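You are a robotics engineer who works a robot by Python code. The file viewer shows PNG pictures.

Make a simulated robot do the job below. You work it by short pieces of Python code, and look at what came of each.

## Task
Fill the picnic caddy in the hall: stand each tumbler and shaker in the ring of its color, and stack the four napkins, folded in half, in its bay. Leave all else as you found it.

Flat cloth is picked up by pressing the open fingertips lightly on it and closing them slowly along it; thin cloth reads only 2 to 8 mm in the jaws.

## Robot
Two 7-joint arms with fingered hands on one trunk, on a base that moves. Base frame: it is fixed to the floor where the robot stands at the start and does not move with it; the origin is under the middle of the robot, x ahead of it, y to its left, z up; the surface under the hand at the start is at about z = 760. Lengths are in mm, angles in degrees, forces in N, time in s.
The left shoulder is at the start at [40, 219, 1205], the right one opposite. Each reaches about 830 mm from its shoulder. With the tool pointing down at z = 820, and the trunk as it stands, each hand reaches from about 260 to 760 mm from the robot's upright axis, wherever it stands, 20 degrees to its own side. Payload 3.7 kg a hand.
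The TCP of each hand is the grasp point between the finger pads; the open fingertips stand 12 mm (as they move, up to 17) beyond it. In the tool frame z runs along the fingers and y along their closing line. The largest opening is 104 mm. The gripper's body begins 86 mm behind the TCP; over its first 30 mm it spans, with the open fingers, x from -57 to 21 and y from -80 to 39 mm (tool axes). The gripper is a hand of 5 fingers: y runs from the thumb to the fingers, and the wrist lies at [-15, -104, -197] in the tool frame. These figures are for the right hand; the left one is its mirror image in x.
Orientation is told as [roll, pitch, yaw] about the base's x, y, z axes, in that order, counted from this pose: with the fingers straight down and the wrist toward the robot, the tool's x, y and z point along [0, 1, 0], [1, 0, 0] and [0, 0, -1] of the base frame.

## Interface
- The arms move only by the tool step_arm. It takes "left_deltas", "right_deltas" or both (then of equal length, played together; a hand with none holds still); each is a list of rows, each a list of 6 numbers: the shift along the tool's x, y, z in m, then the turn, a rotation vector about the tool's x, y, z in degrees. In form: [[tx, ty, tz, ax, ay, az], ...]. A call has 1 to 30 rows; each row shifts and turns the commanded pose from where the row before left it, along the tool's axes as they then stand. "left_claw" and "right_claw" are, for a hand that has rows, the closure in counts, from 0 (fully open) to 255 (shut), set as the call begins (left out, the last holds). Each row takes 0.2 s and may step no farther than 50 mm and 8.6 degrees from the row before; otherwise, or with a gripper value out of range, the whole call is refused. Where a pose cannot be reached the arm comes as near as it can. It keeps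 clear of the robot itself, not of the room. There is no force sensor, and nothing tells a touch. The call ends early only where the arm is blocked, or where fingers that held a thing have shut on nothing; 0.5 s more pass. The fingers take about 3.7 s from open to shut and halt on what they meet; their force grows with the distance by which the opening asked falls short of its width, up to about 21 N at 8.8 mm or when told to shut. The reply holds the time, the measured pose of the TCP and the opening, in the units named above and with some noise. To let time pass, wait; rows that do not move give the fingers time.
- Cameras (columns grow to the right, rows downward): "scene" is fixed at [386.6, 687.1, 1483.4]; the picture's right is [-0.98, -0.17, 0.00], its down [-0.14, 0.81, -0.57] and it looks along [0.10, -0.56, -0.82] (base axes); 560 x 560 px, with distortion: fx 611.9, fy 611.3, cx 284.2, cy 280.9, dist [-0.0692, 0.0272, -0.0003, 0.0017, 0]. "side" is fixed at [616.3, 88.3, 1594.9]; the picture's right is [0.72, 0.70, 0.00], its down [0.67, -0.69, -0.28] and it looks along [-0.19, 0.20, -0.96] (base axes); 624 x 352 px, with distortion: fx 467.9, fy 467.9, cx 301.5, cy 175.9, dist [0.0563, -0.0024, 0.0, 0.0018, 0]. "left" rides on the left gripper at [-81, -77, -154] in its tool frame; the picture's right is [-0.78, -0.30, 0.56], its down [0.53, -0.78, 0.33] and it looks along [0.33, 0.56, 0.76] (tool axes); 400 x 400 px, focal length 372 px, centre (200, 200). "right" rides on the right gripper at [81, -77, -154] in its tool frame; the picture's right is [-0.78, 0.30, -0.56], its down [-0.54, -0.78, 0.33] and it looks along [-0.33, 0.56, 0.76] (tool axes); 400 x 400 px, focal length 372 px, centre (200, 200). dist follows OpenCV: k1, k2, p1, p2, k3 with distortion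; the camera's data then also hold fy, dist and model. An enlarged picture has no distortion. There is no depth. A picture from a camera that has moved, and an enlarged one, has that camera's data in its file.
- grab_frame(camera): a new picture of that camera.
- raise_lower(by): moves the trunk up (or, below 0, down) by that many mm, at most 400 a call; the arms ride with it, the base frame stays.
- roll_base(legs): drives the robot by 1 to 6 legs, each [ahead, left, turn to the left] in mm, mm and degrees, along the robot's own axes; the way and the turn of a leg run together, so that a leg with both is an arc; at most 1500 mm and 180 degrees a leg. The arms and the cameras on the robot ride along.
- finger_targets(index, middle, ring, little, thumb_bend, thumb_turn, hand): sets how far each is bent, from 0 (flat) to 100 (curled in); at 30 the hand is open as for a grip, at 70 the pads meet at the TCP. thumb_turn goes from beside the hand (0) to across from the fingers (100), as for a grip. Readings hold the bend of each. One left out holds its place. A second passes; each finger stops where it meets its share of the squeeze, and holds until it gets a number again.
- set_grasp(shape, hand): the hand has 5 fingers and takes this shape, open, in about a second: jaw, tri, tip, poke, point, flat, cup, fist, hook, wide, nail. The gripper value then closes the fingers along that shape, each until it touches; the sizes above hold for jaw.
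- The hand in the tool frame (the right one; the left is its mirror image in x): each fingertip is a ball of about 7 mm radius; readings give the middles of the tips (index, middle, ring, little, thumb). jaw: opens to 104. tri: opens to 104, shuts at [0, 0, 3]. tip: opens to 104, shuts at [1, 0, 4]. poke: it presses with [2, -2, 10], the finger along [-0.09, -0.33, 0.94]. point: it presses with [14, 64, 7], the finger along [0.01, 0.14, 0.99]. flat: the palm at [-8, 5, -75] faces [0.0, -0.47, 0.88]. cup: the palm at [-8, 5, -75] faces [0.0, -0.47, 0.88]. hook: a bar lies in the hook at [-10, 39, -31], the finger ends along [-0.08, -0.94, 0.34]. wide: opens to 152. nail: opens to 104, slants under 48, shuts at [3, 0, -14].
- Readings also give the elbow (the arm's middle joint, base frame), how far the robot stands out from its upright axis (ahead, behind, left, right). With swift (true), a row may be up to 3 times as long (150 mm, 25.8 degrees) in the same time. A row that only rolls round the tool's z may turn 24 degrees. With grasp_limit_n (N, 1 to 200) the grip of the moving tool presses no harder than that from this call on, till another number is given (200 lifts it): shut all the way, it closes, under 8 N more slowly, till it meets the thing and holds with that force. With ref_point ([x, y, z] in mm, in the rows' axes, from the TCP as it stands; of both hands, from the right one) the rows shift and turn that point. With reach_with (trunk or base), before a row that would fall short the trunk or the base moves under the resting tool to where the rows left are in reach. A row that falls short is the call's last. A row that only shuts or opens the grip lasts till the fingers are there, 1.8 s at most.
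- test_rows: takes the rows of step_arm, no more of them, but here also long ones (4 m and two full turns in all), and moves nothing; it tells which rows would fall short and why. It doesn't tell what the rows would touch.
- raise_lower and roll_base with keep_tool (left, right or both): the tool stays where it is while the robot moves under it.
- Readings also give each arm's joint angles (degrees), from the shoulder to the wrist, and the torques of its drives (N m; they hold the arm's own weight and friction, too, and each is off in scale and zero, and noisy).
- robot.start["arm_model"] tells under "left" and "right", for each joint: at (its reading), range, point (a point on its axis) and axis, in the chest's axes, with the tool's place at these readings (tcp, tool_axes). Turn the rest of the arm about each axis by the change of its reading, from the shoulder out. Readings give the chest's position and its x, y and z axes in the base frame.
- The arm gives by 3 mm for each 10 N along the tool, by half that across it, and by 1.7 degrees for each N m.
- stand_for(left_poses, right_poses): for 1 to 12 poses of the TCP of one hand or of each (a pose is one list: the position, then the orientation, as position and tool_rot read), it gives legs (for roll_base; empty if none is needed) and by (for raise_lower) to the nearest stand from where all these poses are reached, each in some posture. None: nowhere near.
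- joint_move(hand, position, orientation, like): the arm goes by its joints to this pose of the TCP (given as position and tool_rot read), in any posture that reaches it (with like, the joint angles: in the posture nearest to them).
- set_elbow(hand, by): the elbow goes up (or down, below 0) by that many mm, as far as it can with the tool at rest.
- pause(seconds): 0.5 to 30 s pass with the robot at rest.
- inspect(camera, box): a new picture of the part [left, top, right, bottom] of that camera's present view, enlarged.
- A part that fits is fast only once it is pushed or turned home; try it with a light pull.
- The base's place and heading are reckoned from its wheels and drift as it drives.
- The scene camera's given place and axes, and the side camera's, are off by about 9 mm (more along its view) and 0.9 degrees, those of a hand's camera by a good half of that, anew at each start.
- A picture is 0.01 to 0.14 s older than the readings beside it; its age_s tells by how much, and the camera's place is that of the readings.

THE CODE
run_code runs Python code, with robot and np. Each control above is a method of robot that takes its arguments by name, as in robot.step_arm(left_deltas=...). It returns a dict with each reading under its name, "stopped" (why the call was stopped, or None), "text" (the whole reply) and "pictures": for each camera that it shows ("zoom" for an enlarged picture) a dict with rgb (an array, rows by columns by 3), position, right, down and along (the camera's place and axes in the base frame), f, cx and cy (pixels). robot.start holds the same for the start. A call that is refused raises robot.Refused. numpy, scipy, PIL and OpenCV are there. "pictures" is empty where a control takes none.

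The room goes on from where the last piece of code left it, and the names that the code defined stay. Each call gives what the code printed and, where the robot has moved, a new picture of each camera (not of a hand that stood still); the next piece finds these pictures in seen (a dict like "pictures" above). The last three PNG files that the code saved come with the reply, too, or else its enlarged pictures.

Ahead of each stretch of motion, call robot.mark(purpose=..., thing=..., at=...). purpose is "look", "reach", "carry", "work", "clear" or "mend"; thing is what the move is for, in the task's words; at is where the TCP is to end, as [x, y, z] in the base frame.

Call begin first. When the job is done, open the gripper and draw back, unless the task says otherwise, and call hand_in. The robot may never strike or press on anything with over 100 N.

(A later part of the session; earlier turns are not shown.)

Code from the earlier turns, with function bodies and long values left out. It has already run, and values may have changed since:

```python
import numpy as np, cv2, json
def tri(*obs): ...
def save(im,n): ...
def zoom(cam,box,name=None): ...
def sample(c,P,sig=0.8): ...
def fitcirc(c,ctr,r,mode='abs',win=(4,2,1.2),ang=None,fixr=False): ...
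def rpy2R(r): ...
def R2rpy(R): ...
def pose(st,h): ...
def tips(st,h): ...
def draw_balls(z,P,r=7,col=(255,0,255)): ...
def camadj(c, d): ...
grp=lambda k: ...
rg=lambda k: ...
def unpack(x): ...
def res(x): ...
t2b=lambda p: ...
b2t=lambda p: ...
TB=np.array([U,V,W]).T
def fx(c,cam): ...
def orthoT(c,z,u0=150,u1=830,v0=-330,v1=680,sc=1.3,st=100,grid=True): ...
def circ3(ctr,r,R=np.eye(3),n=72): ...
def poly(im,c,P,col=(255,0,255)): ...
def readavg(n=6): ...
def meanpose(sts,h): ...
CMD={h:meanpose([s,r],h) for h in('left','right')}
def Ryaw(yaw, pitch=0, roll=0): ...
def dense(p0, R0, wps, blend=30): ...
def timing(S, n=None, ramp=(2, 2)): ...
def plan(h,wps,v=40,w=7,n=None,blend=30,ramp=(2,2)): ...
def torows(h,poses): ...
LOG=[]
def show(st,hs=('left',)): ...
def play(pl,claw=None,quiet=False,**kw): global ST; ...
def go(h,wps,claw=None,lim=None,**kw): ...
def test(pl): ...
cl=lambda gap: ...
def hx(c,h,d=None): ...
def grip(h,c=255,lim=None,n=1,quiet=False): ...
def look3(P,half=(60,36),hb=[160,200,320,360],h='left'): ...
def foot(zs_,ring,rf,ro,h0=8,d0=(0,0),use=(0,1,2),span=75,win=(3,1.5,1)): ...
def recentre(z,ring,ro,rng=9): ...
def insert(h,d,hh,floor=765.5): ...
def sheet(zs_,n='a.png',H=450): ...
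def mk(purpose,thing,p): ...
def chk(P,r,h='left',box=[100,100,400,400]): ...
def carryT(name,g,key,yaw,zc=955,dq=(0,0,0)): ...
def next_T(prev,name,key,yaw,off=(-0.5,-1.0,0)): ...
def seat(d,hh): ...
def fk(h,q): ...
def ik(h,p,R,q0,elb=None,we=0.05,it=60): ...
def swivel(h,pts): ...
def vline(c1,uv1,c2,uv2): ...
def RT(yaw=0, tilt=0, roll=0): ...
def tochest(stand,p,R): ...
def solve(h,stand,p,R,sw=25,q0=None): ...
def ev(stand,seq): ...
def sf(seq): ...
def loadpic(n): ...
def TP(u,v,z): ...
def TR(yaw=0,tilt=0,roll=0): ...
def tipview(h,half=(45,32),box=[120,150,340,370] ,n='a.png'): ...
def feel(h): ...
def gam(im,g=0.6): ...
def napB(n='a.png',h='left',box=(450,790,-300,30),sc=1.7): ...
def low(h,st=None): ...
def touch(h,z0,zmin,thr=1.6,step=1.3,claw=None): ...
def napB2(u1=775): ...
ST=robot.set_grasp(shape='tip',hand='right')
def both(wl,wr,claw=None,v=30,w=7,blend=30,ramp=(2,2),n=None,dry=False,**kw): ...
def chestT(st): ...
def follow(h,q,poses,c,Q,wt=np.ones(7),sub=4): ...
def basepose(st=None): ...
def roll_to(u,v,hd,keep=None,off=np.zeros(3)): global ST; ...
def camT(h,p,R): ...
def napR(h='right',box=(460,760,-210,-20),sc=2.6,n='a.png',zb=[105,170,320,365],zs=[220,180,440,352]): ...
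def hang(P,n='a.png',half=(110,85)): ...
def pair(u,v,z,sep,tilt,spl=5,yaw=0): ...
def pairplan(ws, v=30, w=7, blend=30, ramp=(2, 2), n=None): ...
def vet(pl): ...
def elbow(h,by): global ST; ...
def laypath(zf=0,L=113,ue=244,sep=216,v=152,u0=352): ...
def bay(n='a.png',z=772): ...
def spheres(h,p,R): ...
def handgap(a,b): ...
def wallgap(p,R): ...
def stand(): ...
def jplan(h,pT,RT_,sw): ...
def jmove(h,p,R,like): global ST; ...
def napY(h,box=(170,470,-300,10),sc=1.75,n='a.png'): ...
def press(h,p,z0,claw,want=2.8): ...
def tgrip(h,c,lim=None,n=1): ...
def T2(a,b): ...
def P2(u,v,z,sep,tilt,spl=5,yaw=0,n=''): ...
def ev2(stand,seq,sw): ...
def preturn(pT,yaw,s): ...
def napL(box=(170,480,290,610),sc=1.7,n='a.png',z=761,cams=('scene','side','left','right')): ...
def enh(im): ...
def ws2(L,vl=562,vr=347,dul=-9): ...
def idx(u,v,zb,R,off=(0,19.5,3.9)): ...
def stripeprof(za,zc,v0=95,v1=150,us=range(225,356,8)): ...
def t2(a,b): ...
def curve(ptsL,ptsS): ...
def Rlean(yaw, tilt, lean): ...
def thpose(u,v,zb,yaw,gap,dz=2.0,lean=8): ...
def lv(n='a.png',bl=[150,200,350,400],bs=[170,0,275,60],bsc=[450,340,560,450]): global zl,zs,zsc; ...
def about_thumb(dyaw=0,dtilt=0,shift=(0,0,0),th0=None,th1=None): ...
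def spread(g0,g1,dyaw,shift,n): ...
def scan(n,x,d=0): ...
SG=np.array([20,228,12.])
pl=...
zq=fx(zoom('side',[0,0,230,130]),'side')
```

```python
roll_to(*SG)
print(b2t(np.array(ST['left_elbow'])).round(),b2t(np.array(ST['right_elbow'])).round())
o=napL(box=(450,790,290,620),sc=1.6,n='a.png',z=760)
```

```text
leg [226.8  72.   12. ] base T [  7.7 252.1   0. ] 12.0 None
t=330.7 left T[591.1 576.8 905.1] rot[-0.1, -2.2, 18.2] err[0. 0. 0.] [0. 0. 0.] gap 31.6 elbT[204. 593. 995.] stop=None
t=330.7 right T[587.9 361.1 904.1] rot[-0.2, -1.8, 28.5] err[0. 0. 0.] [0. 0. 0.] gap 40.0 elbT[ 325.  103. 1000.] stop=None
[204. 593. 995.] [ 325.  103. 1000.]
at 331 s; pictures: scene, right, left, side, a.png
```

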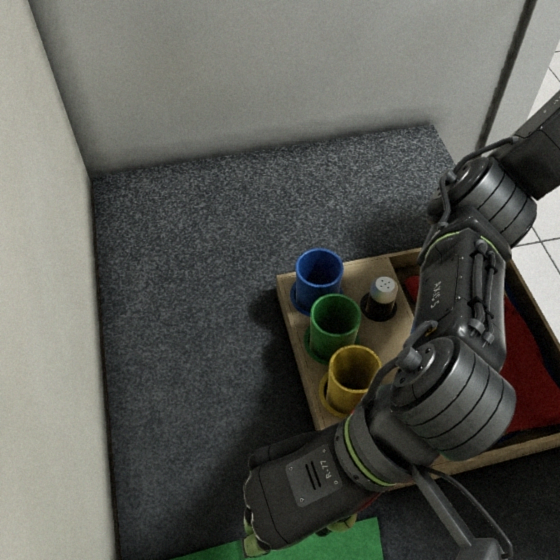

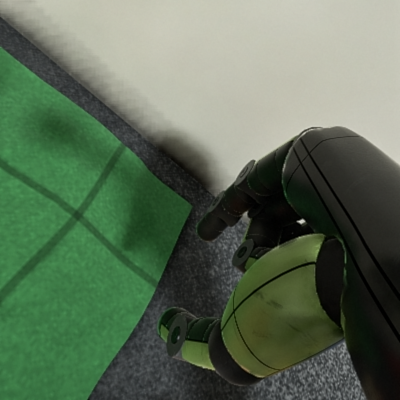

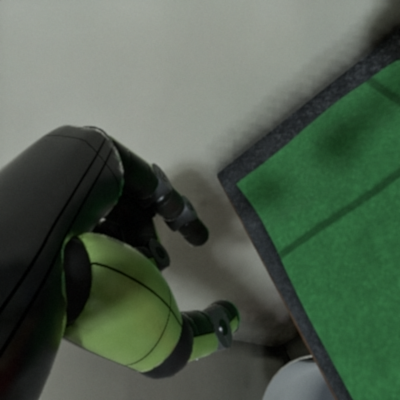

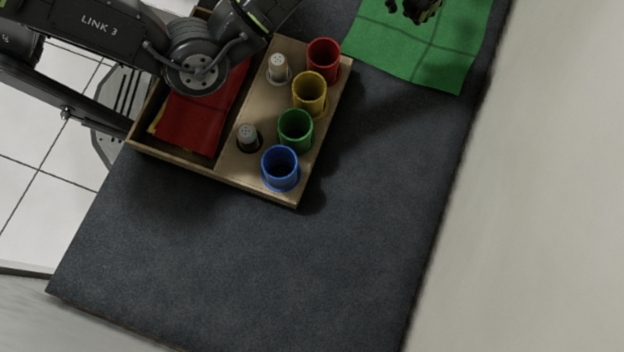

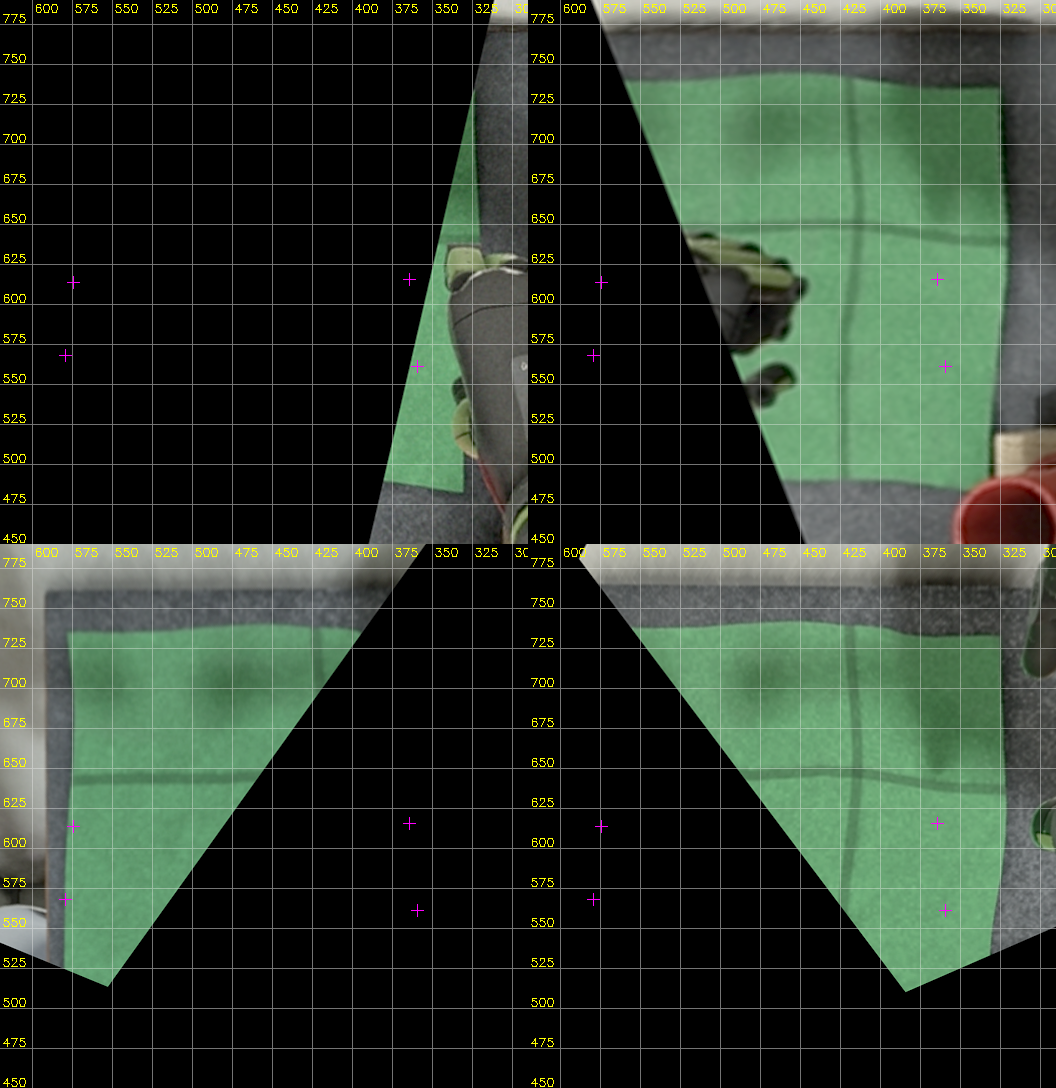

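```python
RL=TR(-4,1.2); RR=TR(5,-.5)
pl=both([(TP(609,556,830),RL),(TP(610,555,780),RL)],[(TP(602,341,830),RR),(TP(603,340,779),RR)],v=22,w=4,blend=25,dry=True)
ok=vet(pl); hg=[round(handgap(a,b)) for a,b in zip(pl['left'],pl['right'])]; print(hg)
def tumgap(p,R,c=(479,260),r=36,top=862):
    out=[]
    for x,rad in spheres('right',p,R):
        x=b2t(x); dr=max(np.hypot(x[0]-c[0],x[1]-c[1])-r,0); dz=max(x[2]-top,0); out.append(np.hypot(dr,dz)-rad)
    return min(out)
print('tumbler gap',round(tumgap(TP(603,340,767),RR)))
if ok and min(hg)>10:
    mk('reach','green napkin',TP(610,555,770)); play(pl)
    for h in('left','right'): feel(h); print(low(h))
    o=napL(box=(520,720,290,610),sc=2,n='a.png',z=760,cams=('side','left','right'))
```

```text
left elbow v [591, 586, 580, 573, 567, 563, 560, 559] end [210. 559. 982.] minz 982.0 margin 32 j2
right elbow v [103, 100, 97, 94, 93, 94, 95, 96] end [308.  96. 976.] minz 976.0 margin 23 j2
sep [215.7, 215.7, 215.6, 215.4, 215.3, 215.1, 215.1, 215.1] cam 66.0
['every row is in reach']
[25, 24, 23, 23, 22, 22, 22, 22]
tumbler gap 21
t=333.2 left T[610.9 554.2 780.1] rot[-0.1, -1.4, 18.7] err[ 0.9 -0.8  0.1] [-0.  -0.2 -0.3] gap 31.6 elbT[207. 567. 985.] stop=None
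t=333.2 right T[603.  340.7 779.4] rot[0.0, 0.4, 28.0] err[-0.   0.7  0.4] [ 0.  -0.1 -0. ] gap 40.0 elbT[303.  97. 976.] stop=None
left cmd z 780.0 ez 0.1 [17.11, 0.45, 3.23, 5.71, 0.03, 0.78, -0.08] [[-1.0, 22.3, 4.2], [9.2, -3.3, -47.5], [0.1, -23.7, 3.2]] [-0.1, -1.4, 18.7] 31.6
bottoms idx 769.4 thumb 769.3
right cmd z 779.0 ez 0.4 [20.51, -3.39, 3.27, 4.3, -0.62, 0.38, 0.11] [[0.4, 27.2, 3.7], [-8.2, -4.1, -46.8], [0.5, -27.0, 2.7]] [0.0, 0.4, 28.0] 40.0
bottoms idx 768.5 thumb 769.9
at 333 s; pictures: scene, right, left, side, a.png
```

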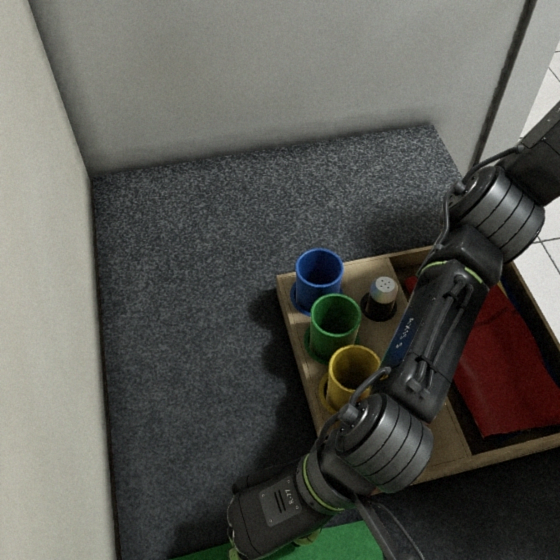

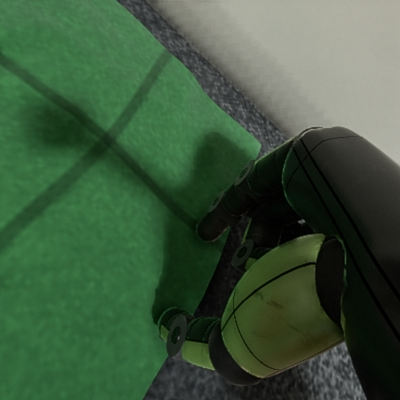

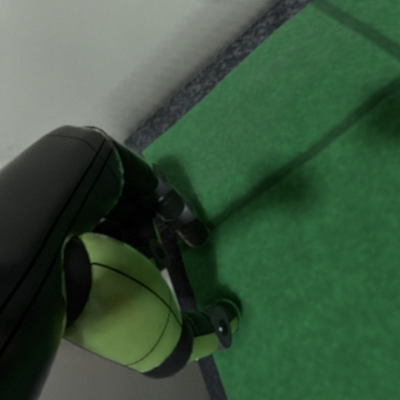

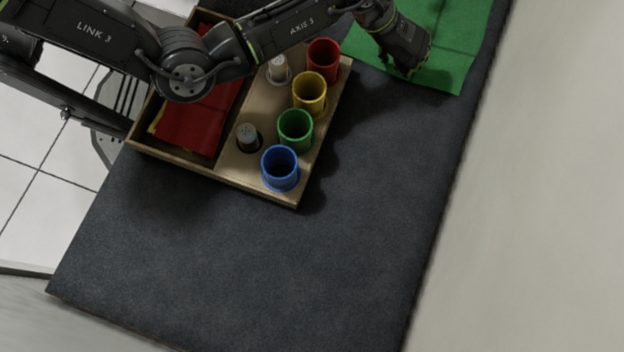

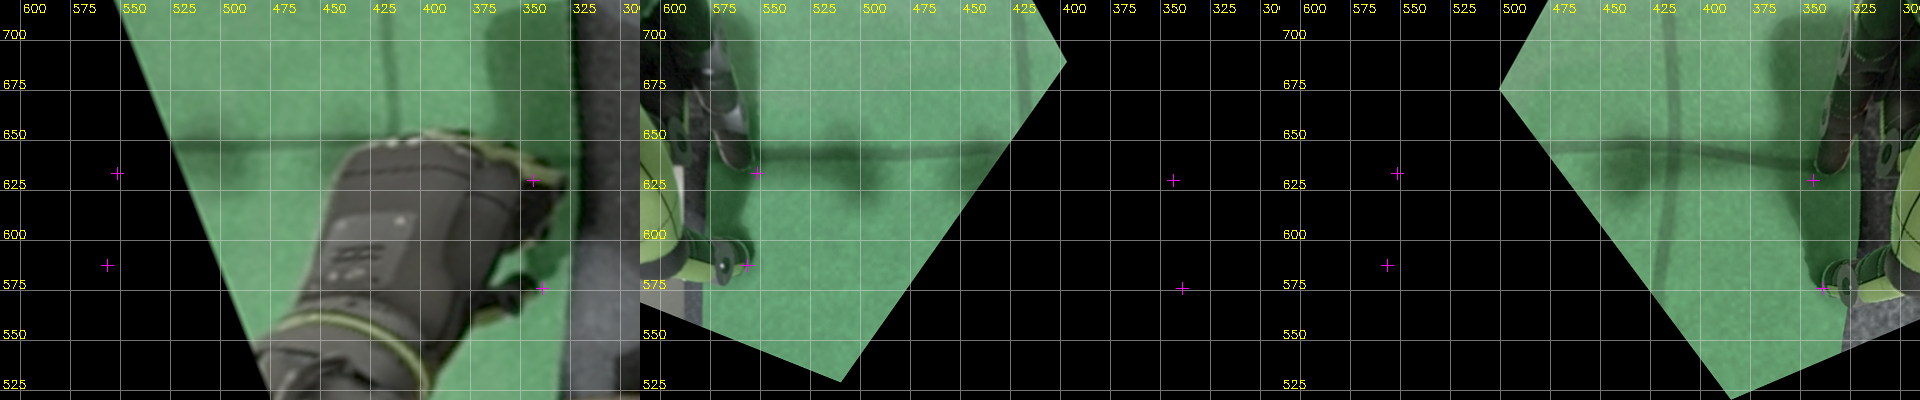

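```python
mk('reach','green napkin',TP(609.5,555.5,769))
go('left',[(TP(609.5,555.5,769),RL)],v=4,w=3)
feel('left'); print(low('left'))
G0L=hx(zoom('left',[0,0,400,400]),'left'); G0R=hx(zoom('right',[0,0,400,400]),'right'); G0S=fx(zoom('side',[320,0,520,113]),'side')
```

```text
t=334.7 left T[610.  554.7 769.9] rot[-0.1, -1.4, 18.8] err[ 0.5 -0.8  0.9] [-0.  -0.2 -0.2] gap 31.7 elbT[207. 565. 985.] stop=None
left cmd z 769.0 ez 0.9 [16.2, -0.36, 2.7, 4.31, 0.01, 0.49, -0.16] [[0.6, 22.9, 4.7], [9.2, -3.3, -47.5], [0.1, -23.7, 3.2]] [-0.1, -1.4, 18.8] 31.7
bottoms idx 758.8 thumb 759.1
at 335 s; pictures: scene, left, side, 804_zoom.png, 805_zoom.png, 806_zoom.png
```

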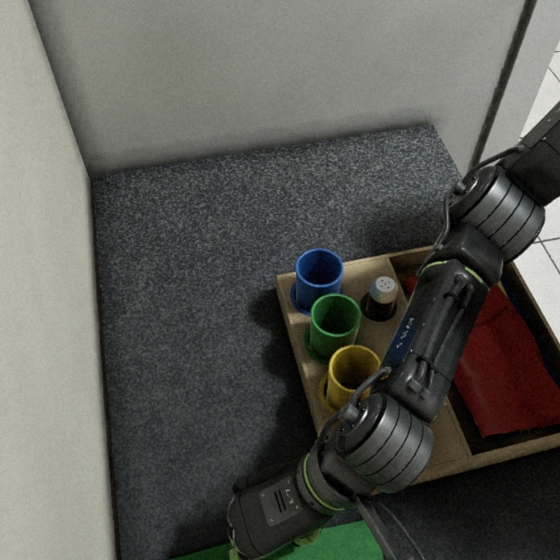

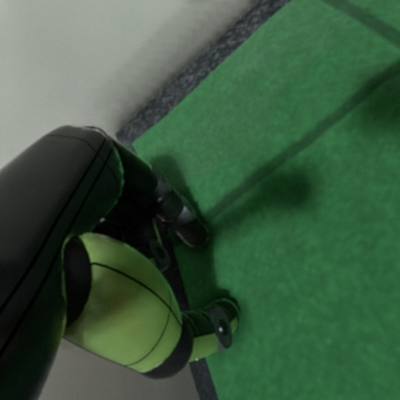

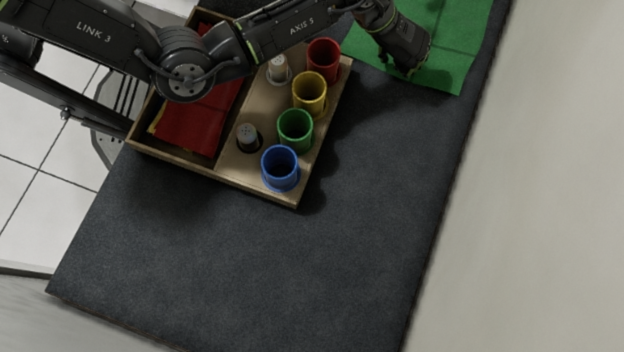

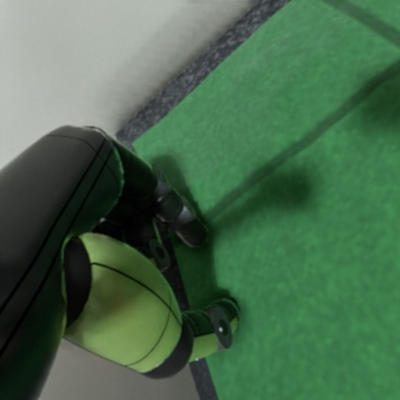

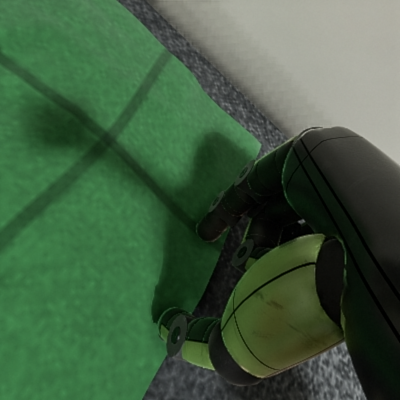

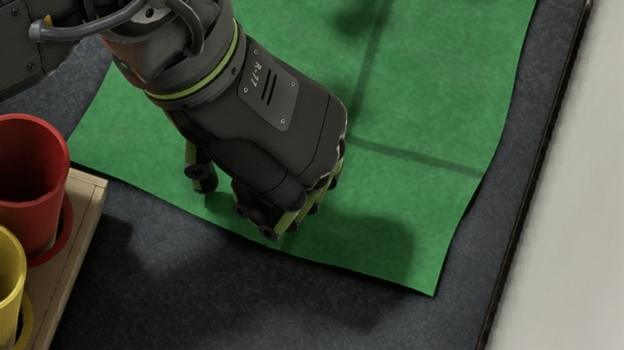

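```python
def cmpim(a,b,box=(150,190,260,370),f=4,n='a.png'):
    l,t,r,bt=box
    A_,B_=[cv2.resize(gam(x['rgb'][t:bt,l:r],.5),None,fx=f,fy=f,interpolation=cv2.INTER_CUBIC) for x in (a,b)]
    g=lambda x:cv2.cvtColor(x,cv2.COLOR_RGB2GRAY)
    C_=np.dstack([g(A_),g(B_),g(B_)])
    save(np.hstack([A_,B_,C_]),n)
def shift(a,b,box):
    l,t,r,bt=box
    g=lambda x:cv2.GaussianBlur(x['rgb'].astype(np.float32)[...,[0,2]].mean(2),(0,0),.8)
    A_,B_=g(a),g(b); W=np.eye(2,3,dtype=np.float32); W[0,2]=l; W[1,2]=t
    try:
        cc,W=cv2.findTransformECC(A_[t:bt,l:r],B_,W,cv2.MOTION_TRANSLATION,(3,100,1e-5),None,1)
    except cv2.error: return None
    return round(cc,2),round(float(W[0,2]-l),2),round(float(W[1,2]-t),2)
cmpim(o['left'],G0L)
print('idx',shift(o['left'],G0L,(160,195,200,240)),'thumb',shift(o['left'],G0L,(195,308,236,350)),'palm',shift(o['left'],G0L,(50,220,110,300)))
```

```text
idx (0.96, -1.06, 0.5) thumb (0.99, 0.09, 0.31) palm (1.0, -0.05, 0.08)
at 335 s; pictures: a.png
```

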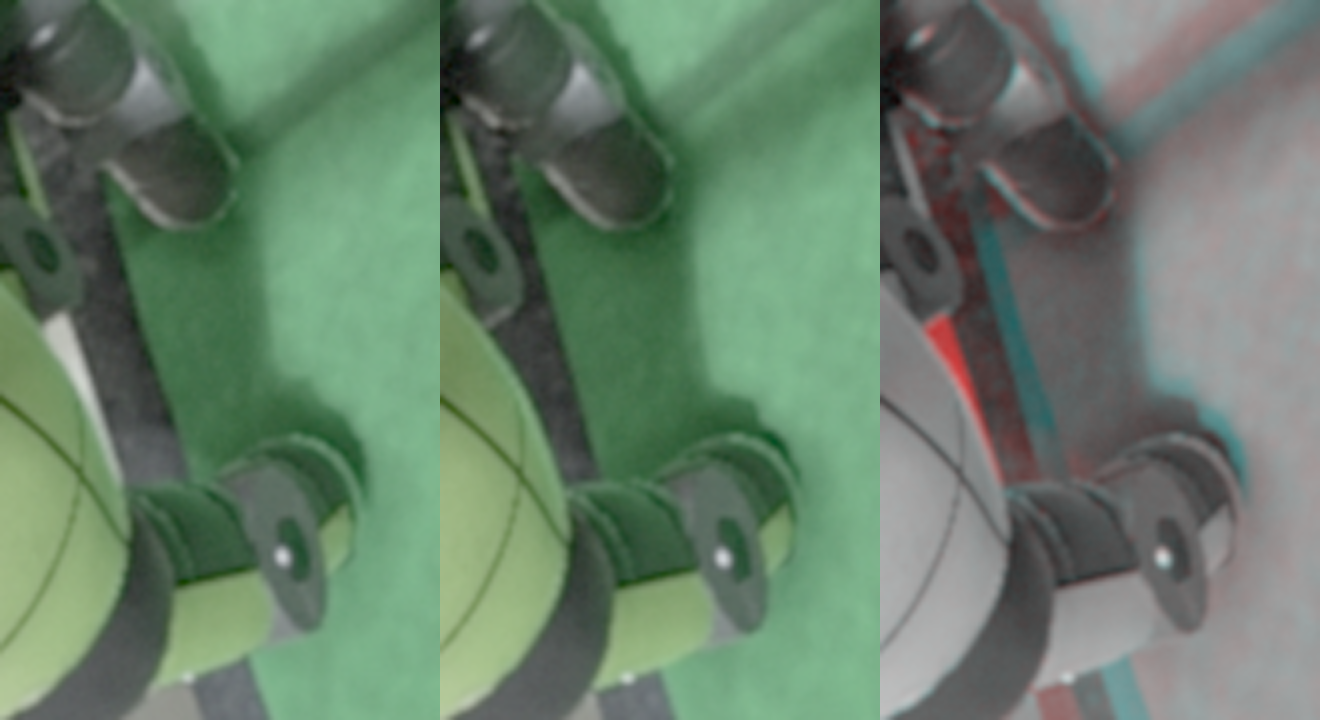

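```python
RL=TR(-4,2.0)
go('left',[(TP(609.5,555.5,768.2),RL)],v=4,w=3)
feel('left'); print(low('left'))
G1L=hx(zoom('left',[0,0,400,400]),'left')
for a in (o['left'],G0L): print('idx',shift(a,G1L,(160,195,200,240)),'thumb',shift(a,G1L,(195,308,236,350)),'palm',shift(a,G1L,(50,220,110,300)))
cmpim(o['left'],G1L)
```

```text
t=335.2 left T[610.7 554.2 770.8] rot[0.2, -1.8, 18.7] err[ 1.2 -1.3  2.6] [ 0.1  0.3 -0.3] gap 28.8 elbT[206. 565. 984.] stop=None
left cmd z 768.2 ez 2.6 [14.07, 1.51, 2.52, 4.16, -0.38, 0.64, -0.17] [[0.6, 22.9, 4.7], [9.2, -3.3, -47.5], [1.0, -23.7, 3.4]] [0.2, -1.8, 18.7] 28.8
bottoms idx 759.8 thumb 759.7
idx (0.96, -1.15, 0.53) thumb (0.97, 0.09, -1.42) palm (0.99, -0.09, -0.07)
idx (0.99, -0.09, 0.0) thumb (0.97, -0.07, -1.71) palm (0.99, -0.03, -0.16)
at 335 s; pictures: scene, side, a.png
```

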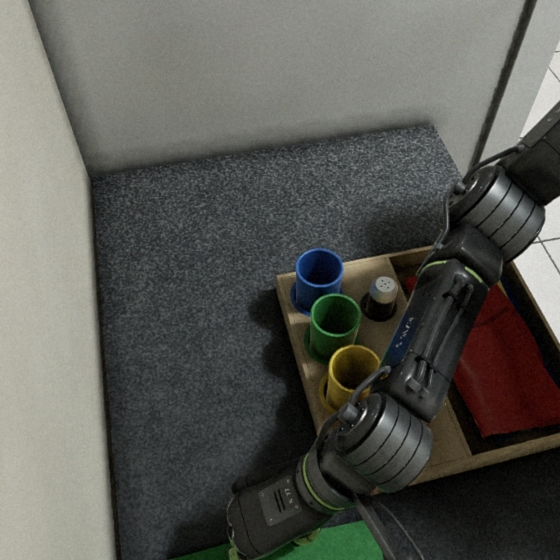

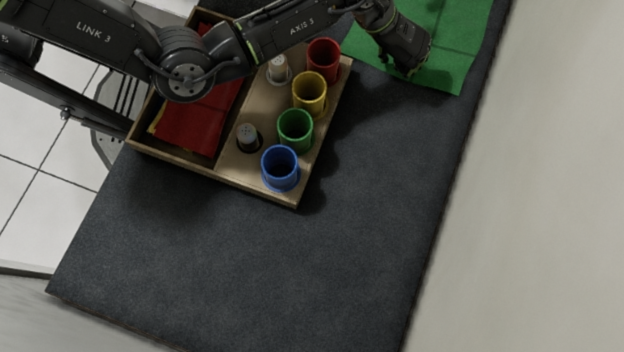

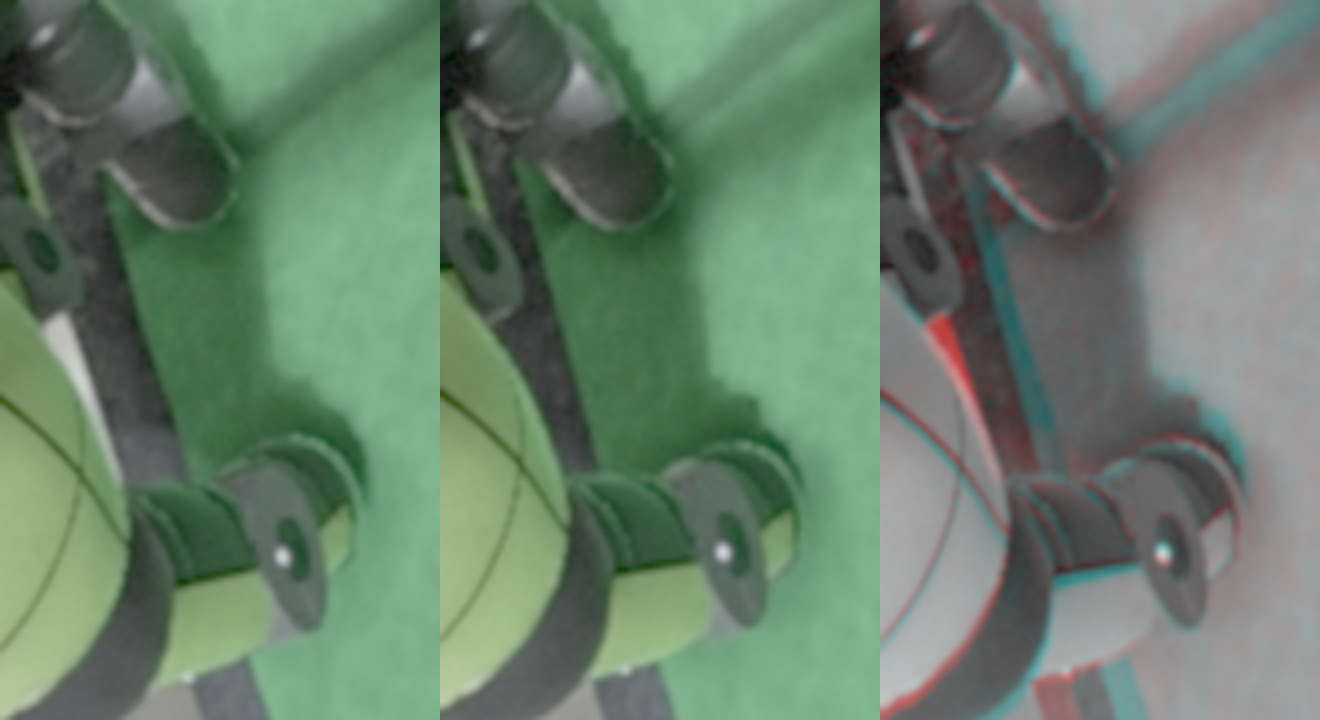

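```python
mk('work','green napkin',CMD['left'][0])
tgrip('left',255,7,n=8)
print(b2t(tips(ST,'left')[[0,4]]).round(1))
o=napL(box=(450,790,290,620),sc=1.8,n='a.png',z=760,cams=('side','left','right'))
z1=hx(zoom('left',[120,150,340,370]),'left'); save(gam(cv2.resize(z1['rgb'],None,fx=1.6,fy=1.6),.6),'b.png')
```

```text
t=338.5 left T[608.7 554.7 771. ] rot[0.3, -1.7, 18.8] err[-0.8 -0.8  2.8] [ 0.2  0.4 -0.2] gap 0.0 elbT[205. 565. 984.] stop=None
left cmd z 768.2 ez 2.8 [15.12, -0.03, 2.46, 4.31, -0.13, 1.15, -0.15] [[-4.3, -1.4, 3.3], [8.6, -3.7, -50.0], [-0.5, -11.0, 3.7]] [0.3, -1.7, 18.8] 0.0
bottoms idx 760.6 thumb 760.0
[[607.1 550.6 767.6]
 [597.9 555.1 767. ]]
at 342 s; pictures: scene, left, side, a.png, b.png
```

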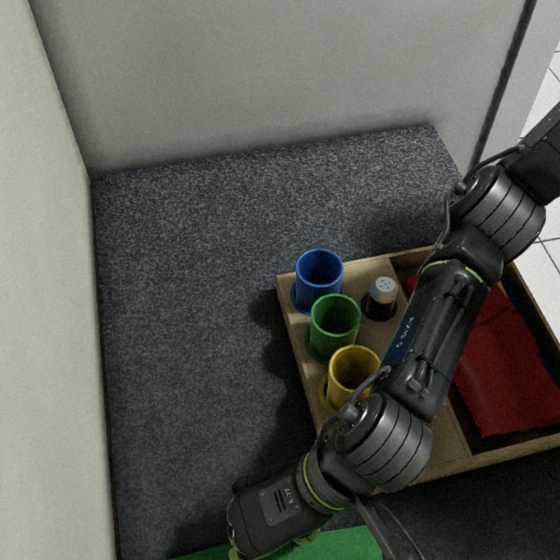

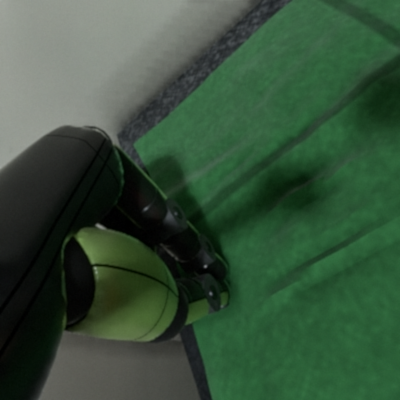

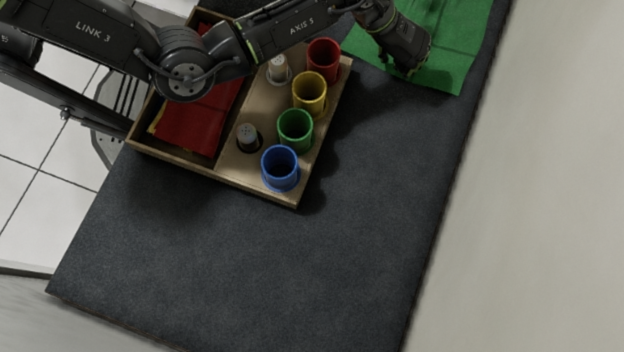

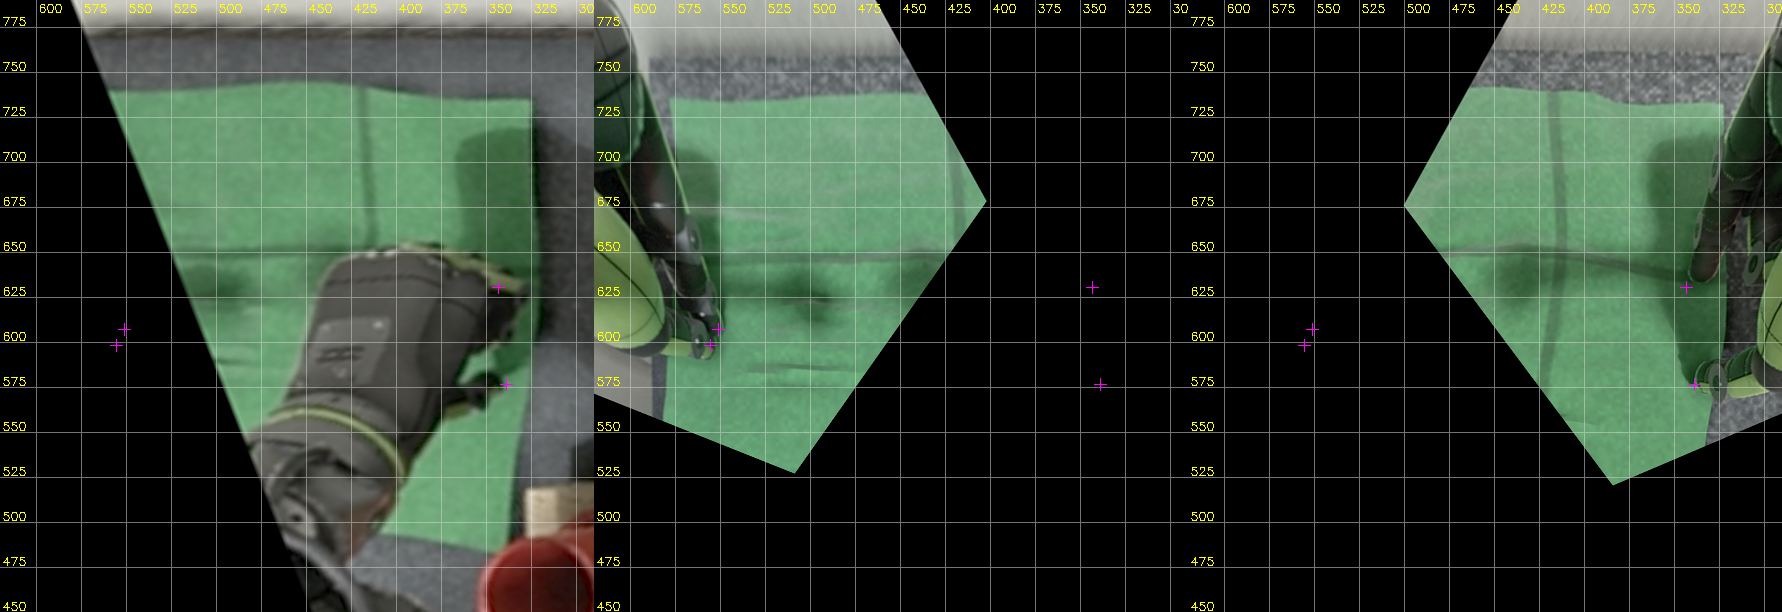

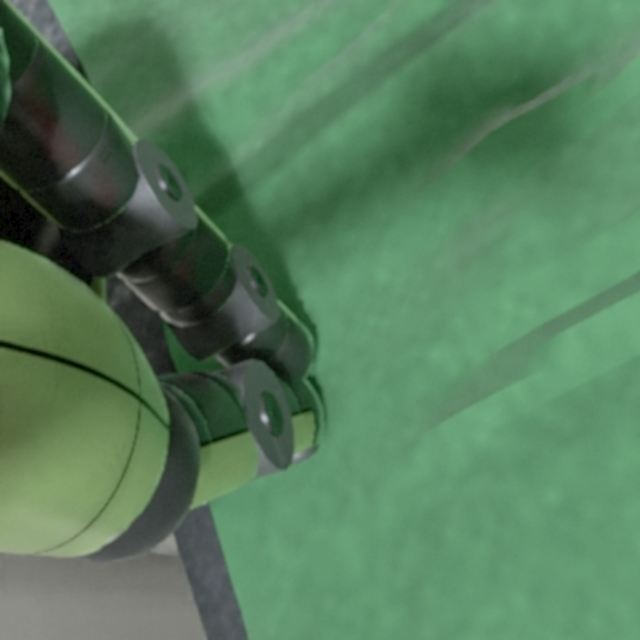

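```python
prev={}
for s in LOG:
    if not (85<s['time_s']<126.5 or 172<s['time_s']<183 or 218<s['time_s']<232) or 'left_position' not in s: continue
    for h in('left',):
        p_,R_=pose(s,h); T_=b2t(tips(s,h)[[0,4]]); t_=b2t(p_)
        key=np.r_[t_,s[h+'_finger_gap']]
        if t_[2]<800 and (h not in prev or np.abs(key-prev[h]).max()>.5):
            yt=TB.T@R_[:,1]
            print(f"{s['time_s']:.1f} {h:5s} T{t_.round(1)} tilt{np.degrees(np.arcsin(yt[2])):.1f} yaw{np.degrees(np.arctan2(yt[1],yt[0])):.0f} gap{s[h+'_finger_gap']} idx{T_[0][0]:.0f}/{T_[0][2]-7:.1f} th{T_[1][0]:.0f}/{T_[1][2]-7:.1f} tq{s[h+'_joint torques'][3]},{s[h+'_joint torques'][5]} {s[h+'_shape']} {s[h+'_bend']}")
        prev[h]=key
print(ST['left_bend'])
```

```text
87.8 left  T[614.6 -46.1 767.2] tilt0.8 yaw0 gap0.0 idx611/758.1 th604/759.6 tq5.25,0.35 tri [72.0, 75.0, 98.0, 99.0, 63.0, 100.0]
88.9 left  T[612.3 -46.8 769.2] tilt0.7 yaw0 gap46.3 idx635/758.9 th579/759.4 tq3.25,0.66 tri [58.0, 59.0, 96.0, 97.0, 50.0, 100.0]
90.0 left  T[615.5 -45.6 768.6] tilt-0.6 yaw0 gap20.5 idx629/758.5 th597/760.8 tq3.73,0.1 tri [65.0, 66.0, 98.0, 99.0, 60.0, 100.0]
91.5 left  T[614.5 -45.1 772.8] tilt-0.8 yaw0 gap20.0 idx630/761.2 th597/762.9 tq5.22,0.42 tri [63.0, 63.0, 95.0, 96.0, 62.0, 100.0]
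92.5 left  T[619.3 -43.4 773.9] tilt-0.9 yaw-0 gap31.5 idx641/762.4 th597/763.7 tq5.64,0.43 tri [58.0, 58.0, 95.0, 96.0, 58.0, 100.0]
93.4 left  T[620.3 -43.6 769.1] tilt-0.5 yaw0 gap31.8 idx642/757.7 th596/760.1 tq3.33,0.31 tri [59.0, 58.0, 95.0, 96.0, 58.0, 100.0]
95.7 left  T[619.1 -43.7 768.5] tilt-0.7 yaw0 gap0.0 idx630/757.0 th624/762.4 tq3.64,0.42 tri [69.0, 75.0, 98.0, 99.0, 72.0, 100.0]
102.1 left  T[654.9 -52.8 790.2] tilt-4.7 yaw0 gap43.7 idx684/777.5 th625/782.3 tq5.52,0.61 tip [53.0, 93.0, 95.0, 97.0, 53.0, 100.0]
103.3 left  T[654.7 -52.7 774.2] tilt-4.8 yaw-0 gap43.7 idx683/761.5 th625/766.4 tq5.31,0.53 tip [53.0, 93.0, 95.0, 97.0, 53.0, 100.0]
104.0 left  T[655.1 -52.  772.6] tilt-4.7 yaw0 gap43.7 idx684/759.9 th625/764.7 tq5.03,0.59 tip [53.0, 93.0, 95.0, 97.0, 53.0, 100.0]
104.4 left  T[655.  -52.3 771.8] tilt-4.6 yaw-0 gap43.7 idx684/759.2 th625/763.9 tq4.46,0.52 tip [53.0, 93.0, 95.0, 97.0, 53.0, 100.0]
106.4 left  T[669.6 -53.9 771.3] tilt-4.8 yaw-0 gap43.4 idx697/758.1 th640/763.5 tq3.75,0.63 tip [53.0, 93.0, 95.0, 97.0, 53.0, 100.0]
107.6 left  T[681.5 -53.9 771.5] tilt-4.8 yaw-0 gap43.7 idx710/758.5 th652/763.7 tq3.62,0.71 tip [53.0, 93.0, 95.0, 97.0, 53.0, 100.0]
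109.4 left  T[700.7 -53.8 771.8] tilt-4.8 yaw-0 gap44.1 idx729/758.8 th671/764.0 tq4.13,0.75 tip [53.0, 93.0, 95.0, 97.0, 53.0, 100.0]
111.3 left  T[641.3 -36.8 772.5] tilt-0.9 yaw-5 gap44.3 idx670/761.4 th612/762.7 tq5.58,0.69 tip [52.0, 93.0, 95.0, 97.0, 53.0, 100.0]
112.5 left  T[641.1 -37.1 772.4] tilt-0.9 yaw-5 gap56.0 idx677/761.3 th604/763.0 tq5.27,0.56 tip [47.0, 93.0, 95.0, 97.0, 49.0, 100.0]
113.3 left  T[641.1 -37.2 769.6] tilt-0.8 yaw-5 gap56.0 idx677/758.6 th604/760.1 tq5.12,0.61 tip [47.0, 93.0, 95.0, 97.0, 49.0, 100.0]
115.3 left  T[641.8 -36.8 768.1] tilt-0.7 yaw-5 gap31.1 idx659/759.3 th627/760.3 tq4.22,0.03 tip [62.0, 97.0, 98.0, 100.0, 60.0, 100.0]
116.4 left  T[641.5 -37.2 767.9] tilt-0.7 yaw-5 gap20.4 idx654/759.4 th631/760.2 tq4.49,-0.06 tip [68.0, 99.0, 100.0, 100.0, 64.0, 100.0]
118.2 left  T[642.3 -26.6 797.1] tilt-0.8 yaw-5 gap14.6 idx651/788.2 th635/789.0 tq4.99,0.52 tip [70.0, 100.0, 100.0, 100.0, 66.0, 100.0]
121.2 left  T[641.2 -13.8 797.2] tilt-0.9 yaw-5 gap14.6 idx650/788.3 th634/789.1 tq5.45,0.52 tip [70.0, 100.0, 100.0, 100.0, 66.0, 100.0]
123.4 left  T[640.5  47.6 797.1] tilt-0.9 yaw-4 gap14.6 idx650/788.2 th634/789.0 tq4.95,0.61 tip [70.0, 100.0, 100.0, 100.0, 66.0, 100.0]
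126.2 left  T[640.7  47.2 797.8] tilt-1.0 yaw-4 gap14.6 idx650/788.8 th634/789.7 tq6.04,0.46 tip [70.0, 100.0, 100.0, 100.0, 66.0, 100.0]
174.3 left  T[324.  -43.4 774.6] tilt-0.9 yaw-3 gap44.8 idx354/763.2 th293/764.8 tq4.61,0.25 tip [52.0, 93.0, 95.0, 96.0, 54.0, 100.0]
175.3 left  T[322.6 -45.4 769.6] tilt-0.5 yaw-3 gap44.9 idx352/758.2 th292/759.6 tq2.88,0.32 tip [52.0, 93.0, 95.0, 96.0, 53.0, 100.0]
177.5 left  T[322.9 -46.6 770.2] tilt-0.5 yaw-3 gap27.7 idx344/759.1 th300/760.9 tq3.31,-0.14 tip [58.0, 93.0, 95.0, 96.0, 59.0, 100.0]
178.2 left  T[322.3 -46.5 769.6] tilt-0.3 yaw-3 gap29.5 idx344/758.6 th300/759.2 tq1.25,0.07 tip [58.0, 93.0, 95.0, 96.0, 59.0, 100.0]
179.5 left  T[324.1 -45.9 768.4] tilt-0.3 yaw-3 gap17.6 idx336/758.7 th316/760.5 tq3.38,-0.11 tip [67.0, 97.0, 99.0, 99.0, 65.0, 100.0]
180.7 left  T[323.9 -46.4 769. ] tilt-0.3 yaw-3 gap11.4 idx334/758.8 th317/760.9 tq2.43,-0.14 tip [67.0, 100.0, 100.0, 100.0, 67.0, 100.0]
182.6 left  T[321.7 -34.1 787.4] tilt0.1 yaw-8 gap8.1 idx329/777.2 th315/779.3 tq3.83,0.21 tip [70.0, 100.0, 100.0, 100.0, 68.0, 100.0]
218.5 left  T[325.3 553.7 778.8] tilt-0.9 yaw-4 gap46.3 idx356/767.4 th295/770.5 tq5.6,0.73 tip [52.0, 93.0, 95.0, 96.0, 52.0, 100.0]
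219.9 left  T[324.9 554.1 770.4] tilt-0.4 yaw-4 gap45.0 idx354/758.9 th294/761.8 tq4.03,0.14 tip [52.0, 93.0, 95.0, 96.0, 50.0, 100.0]
220.6 left  T[323.8 554.2 770. ] tilt0.6 yaw-4 gap46.0 idx354/758.9 th293/760.9 tq3.27,0.22 tip [52.0, 93.0, 95.0, 96.0, 51.0, 100.0]
222.3 left  T[325.  554.8 768.6] tilt0.2 yaw-4 gap22.4 idx334/759.7 th312/760.7 tq6.19,0.65 tip [70.0, 97.0, 98.0, 99.0, 62.0, 100.0]
223.5 left  T[324.4 554.5 776.9] tilt-0.2 yaw-4 gap25.3 idx343/766.3 th304/766.8 tq5.97,0.61 tip [60.0, 93.0, 95.0, 96.0, 60.0, 100.0]
225.3 left  T[324.9 553.9 770. ] tilt-0.0 yaw-4 gap50.7 idx358/759.3 th291/760.2 tq3.73,0.35 tip [50.0, 93.0, 95.0, 96.0, 51.0, 100.0]
230.0 left  T[325.4 553.9 771.6] tilt0.2 yaw-4 gap0.0 idx338/759.8 th321/760.2 tq2.64,-0.15 tip [63.0, 97.0, 99.0, 100.0, 32.0, 100.0]
231.6 left  T[324.9 553.2 796.1] tilt-0.2 yaw-4 gap0.0 idx337/783.8 th323/784.9 tq5.53,0.65 tip [64.0, 100.0, 100.0, 100.0, 32.0, 100.0]
[71.0, 95.0, 97.0, 98.0, 70.0, 100.0]
at 342 s; pictures: none, as the robot has not moved
```

```python
mk('mend','green napkin',TP(610,555.5,776))
RL=TR(-4,.3)
try: play({'left':[(TP(609.5,555.5,773),TR(-4,1.2))]+[(TP(610,555.5,776),RL)]*8},{'left':cl(56)},grasp_limit_n=200)
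except RuntimeError: CMD['left']=pose(ST,'left')
feel('left'); print(low('left'),b2t(tips(ST,'left')[[0,4]]).round(1))
o=napL(box=(450,790,290,620),sc=1.8,n='a.png',z=760,cams=('side','left','right'))
```

```text
t=345.3 left T[610.2 555.1 775.6] rot[-0.1, -0.6, 18.7] err[ 0.2 -0.4 -0.4] [ 0.  -0.3 -0.3] gap 56.2 elbT[209. 566. 987.] stop=None
left cmd z 776.0 ez -0.4 [17.07, -0.03, 3.07, 5.48, 0.03, 0.76, -0.07] [[-0.8, 34.8, 4.3], [8.7, -3.7, -47.1], [0.1, -36.0, 3.4]] [-0.1, -0.6, 18.7] 56.2
bottoms idx 764.7 thumb 764.8 [[644.9 551.7 771.7]
 [574.3 557.9 771.8]]
at 345 s; pictures: scene, left, side, a.png
```

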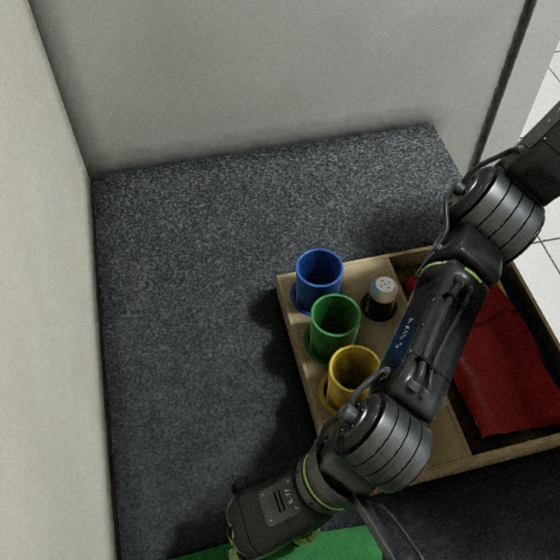

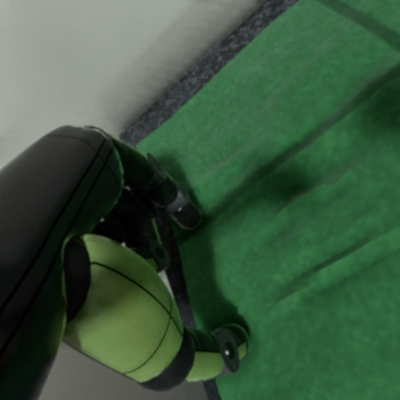

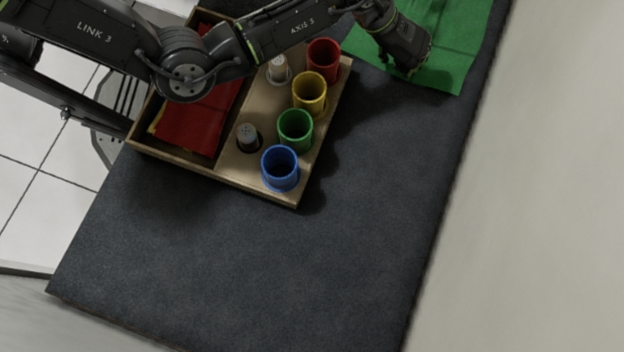

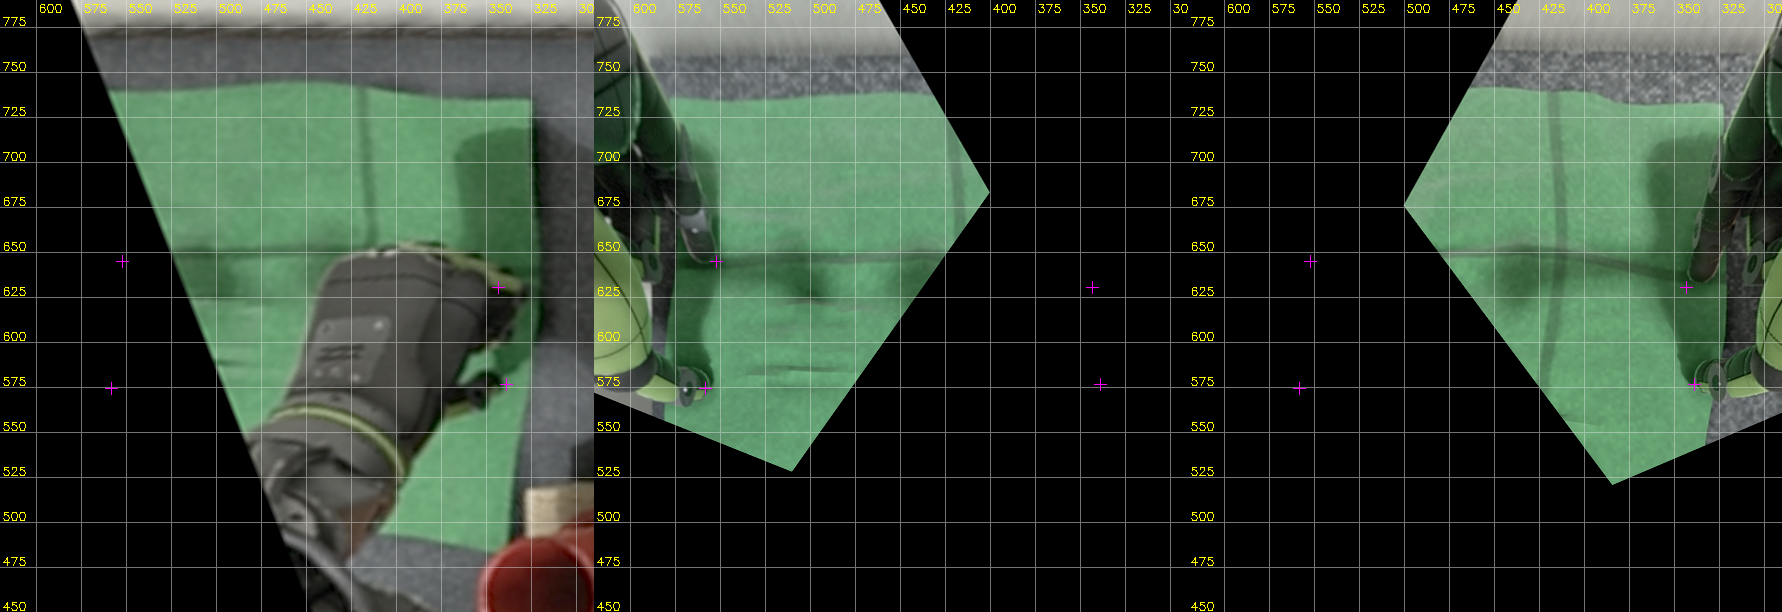

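```python
RL=TR(-4,.8)
F0=hx(zoom('left',[0,0,400,400]),'left')
mk('mend','green napkin',TP(615,555.5,769.5))
go('left',[(TP(615,555.5,774),RL),(TP(615,555.5,769.4),RL)],v=3,w=3,blend=2)
feel('left'); print(low('left'))
F1=hx(zoom('left',[0,0,400,400]),'left')
print('idx',shift(F0,F1,(155,180,198,228)),'thumb',shift(F0,F1,(200,330,245,372)),'palm',shift(F0,F1,(50,220,110,300)))
cmpim(F0,F1,box=(150,180,270,385),f=3)
```

```text
t=346.6 left T[615.  555.1 769.8] rot[-0.1, -0.6, 18.7] err[-0.  -0.4  0.4] [-0.2  0.2 -0.3] gap 56.3 elbT[215. 563. 992.] stop=None
left cmd z 769.4 ez 0.4 [17.63, -0.35, 2.93, 5.08, 0.01, 0.69, -0.1] [[-0.8, 34.8, 4.3], [8.7, -3.7, -47.1], [0.1, -36.0, 3.4]] [-0.1, -0.6, 18.7] 56.3
bottoms idx 758.9 thumb 759.0
idx (0.98, -0.26, 0.2) thumb (1.0, 0.2, 0.07) palm (1.0, -0.01, -0.01)
at 347 s; pictures: scene, left, side, a.png
```

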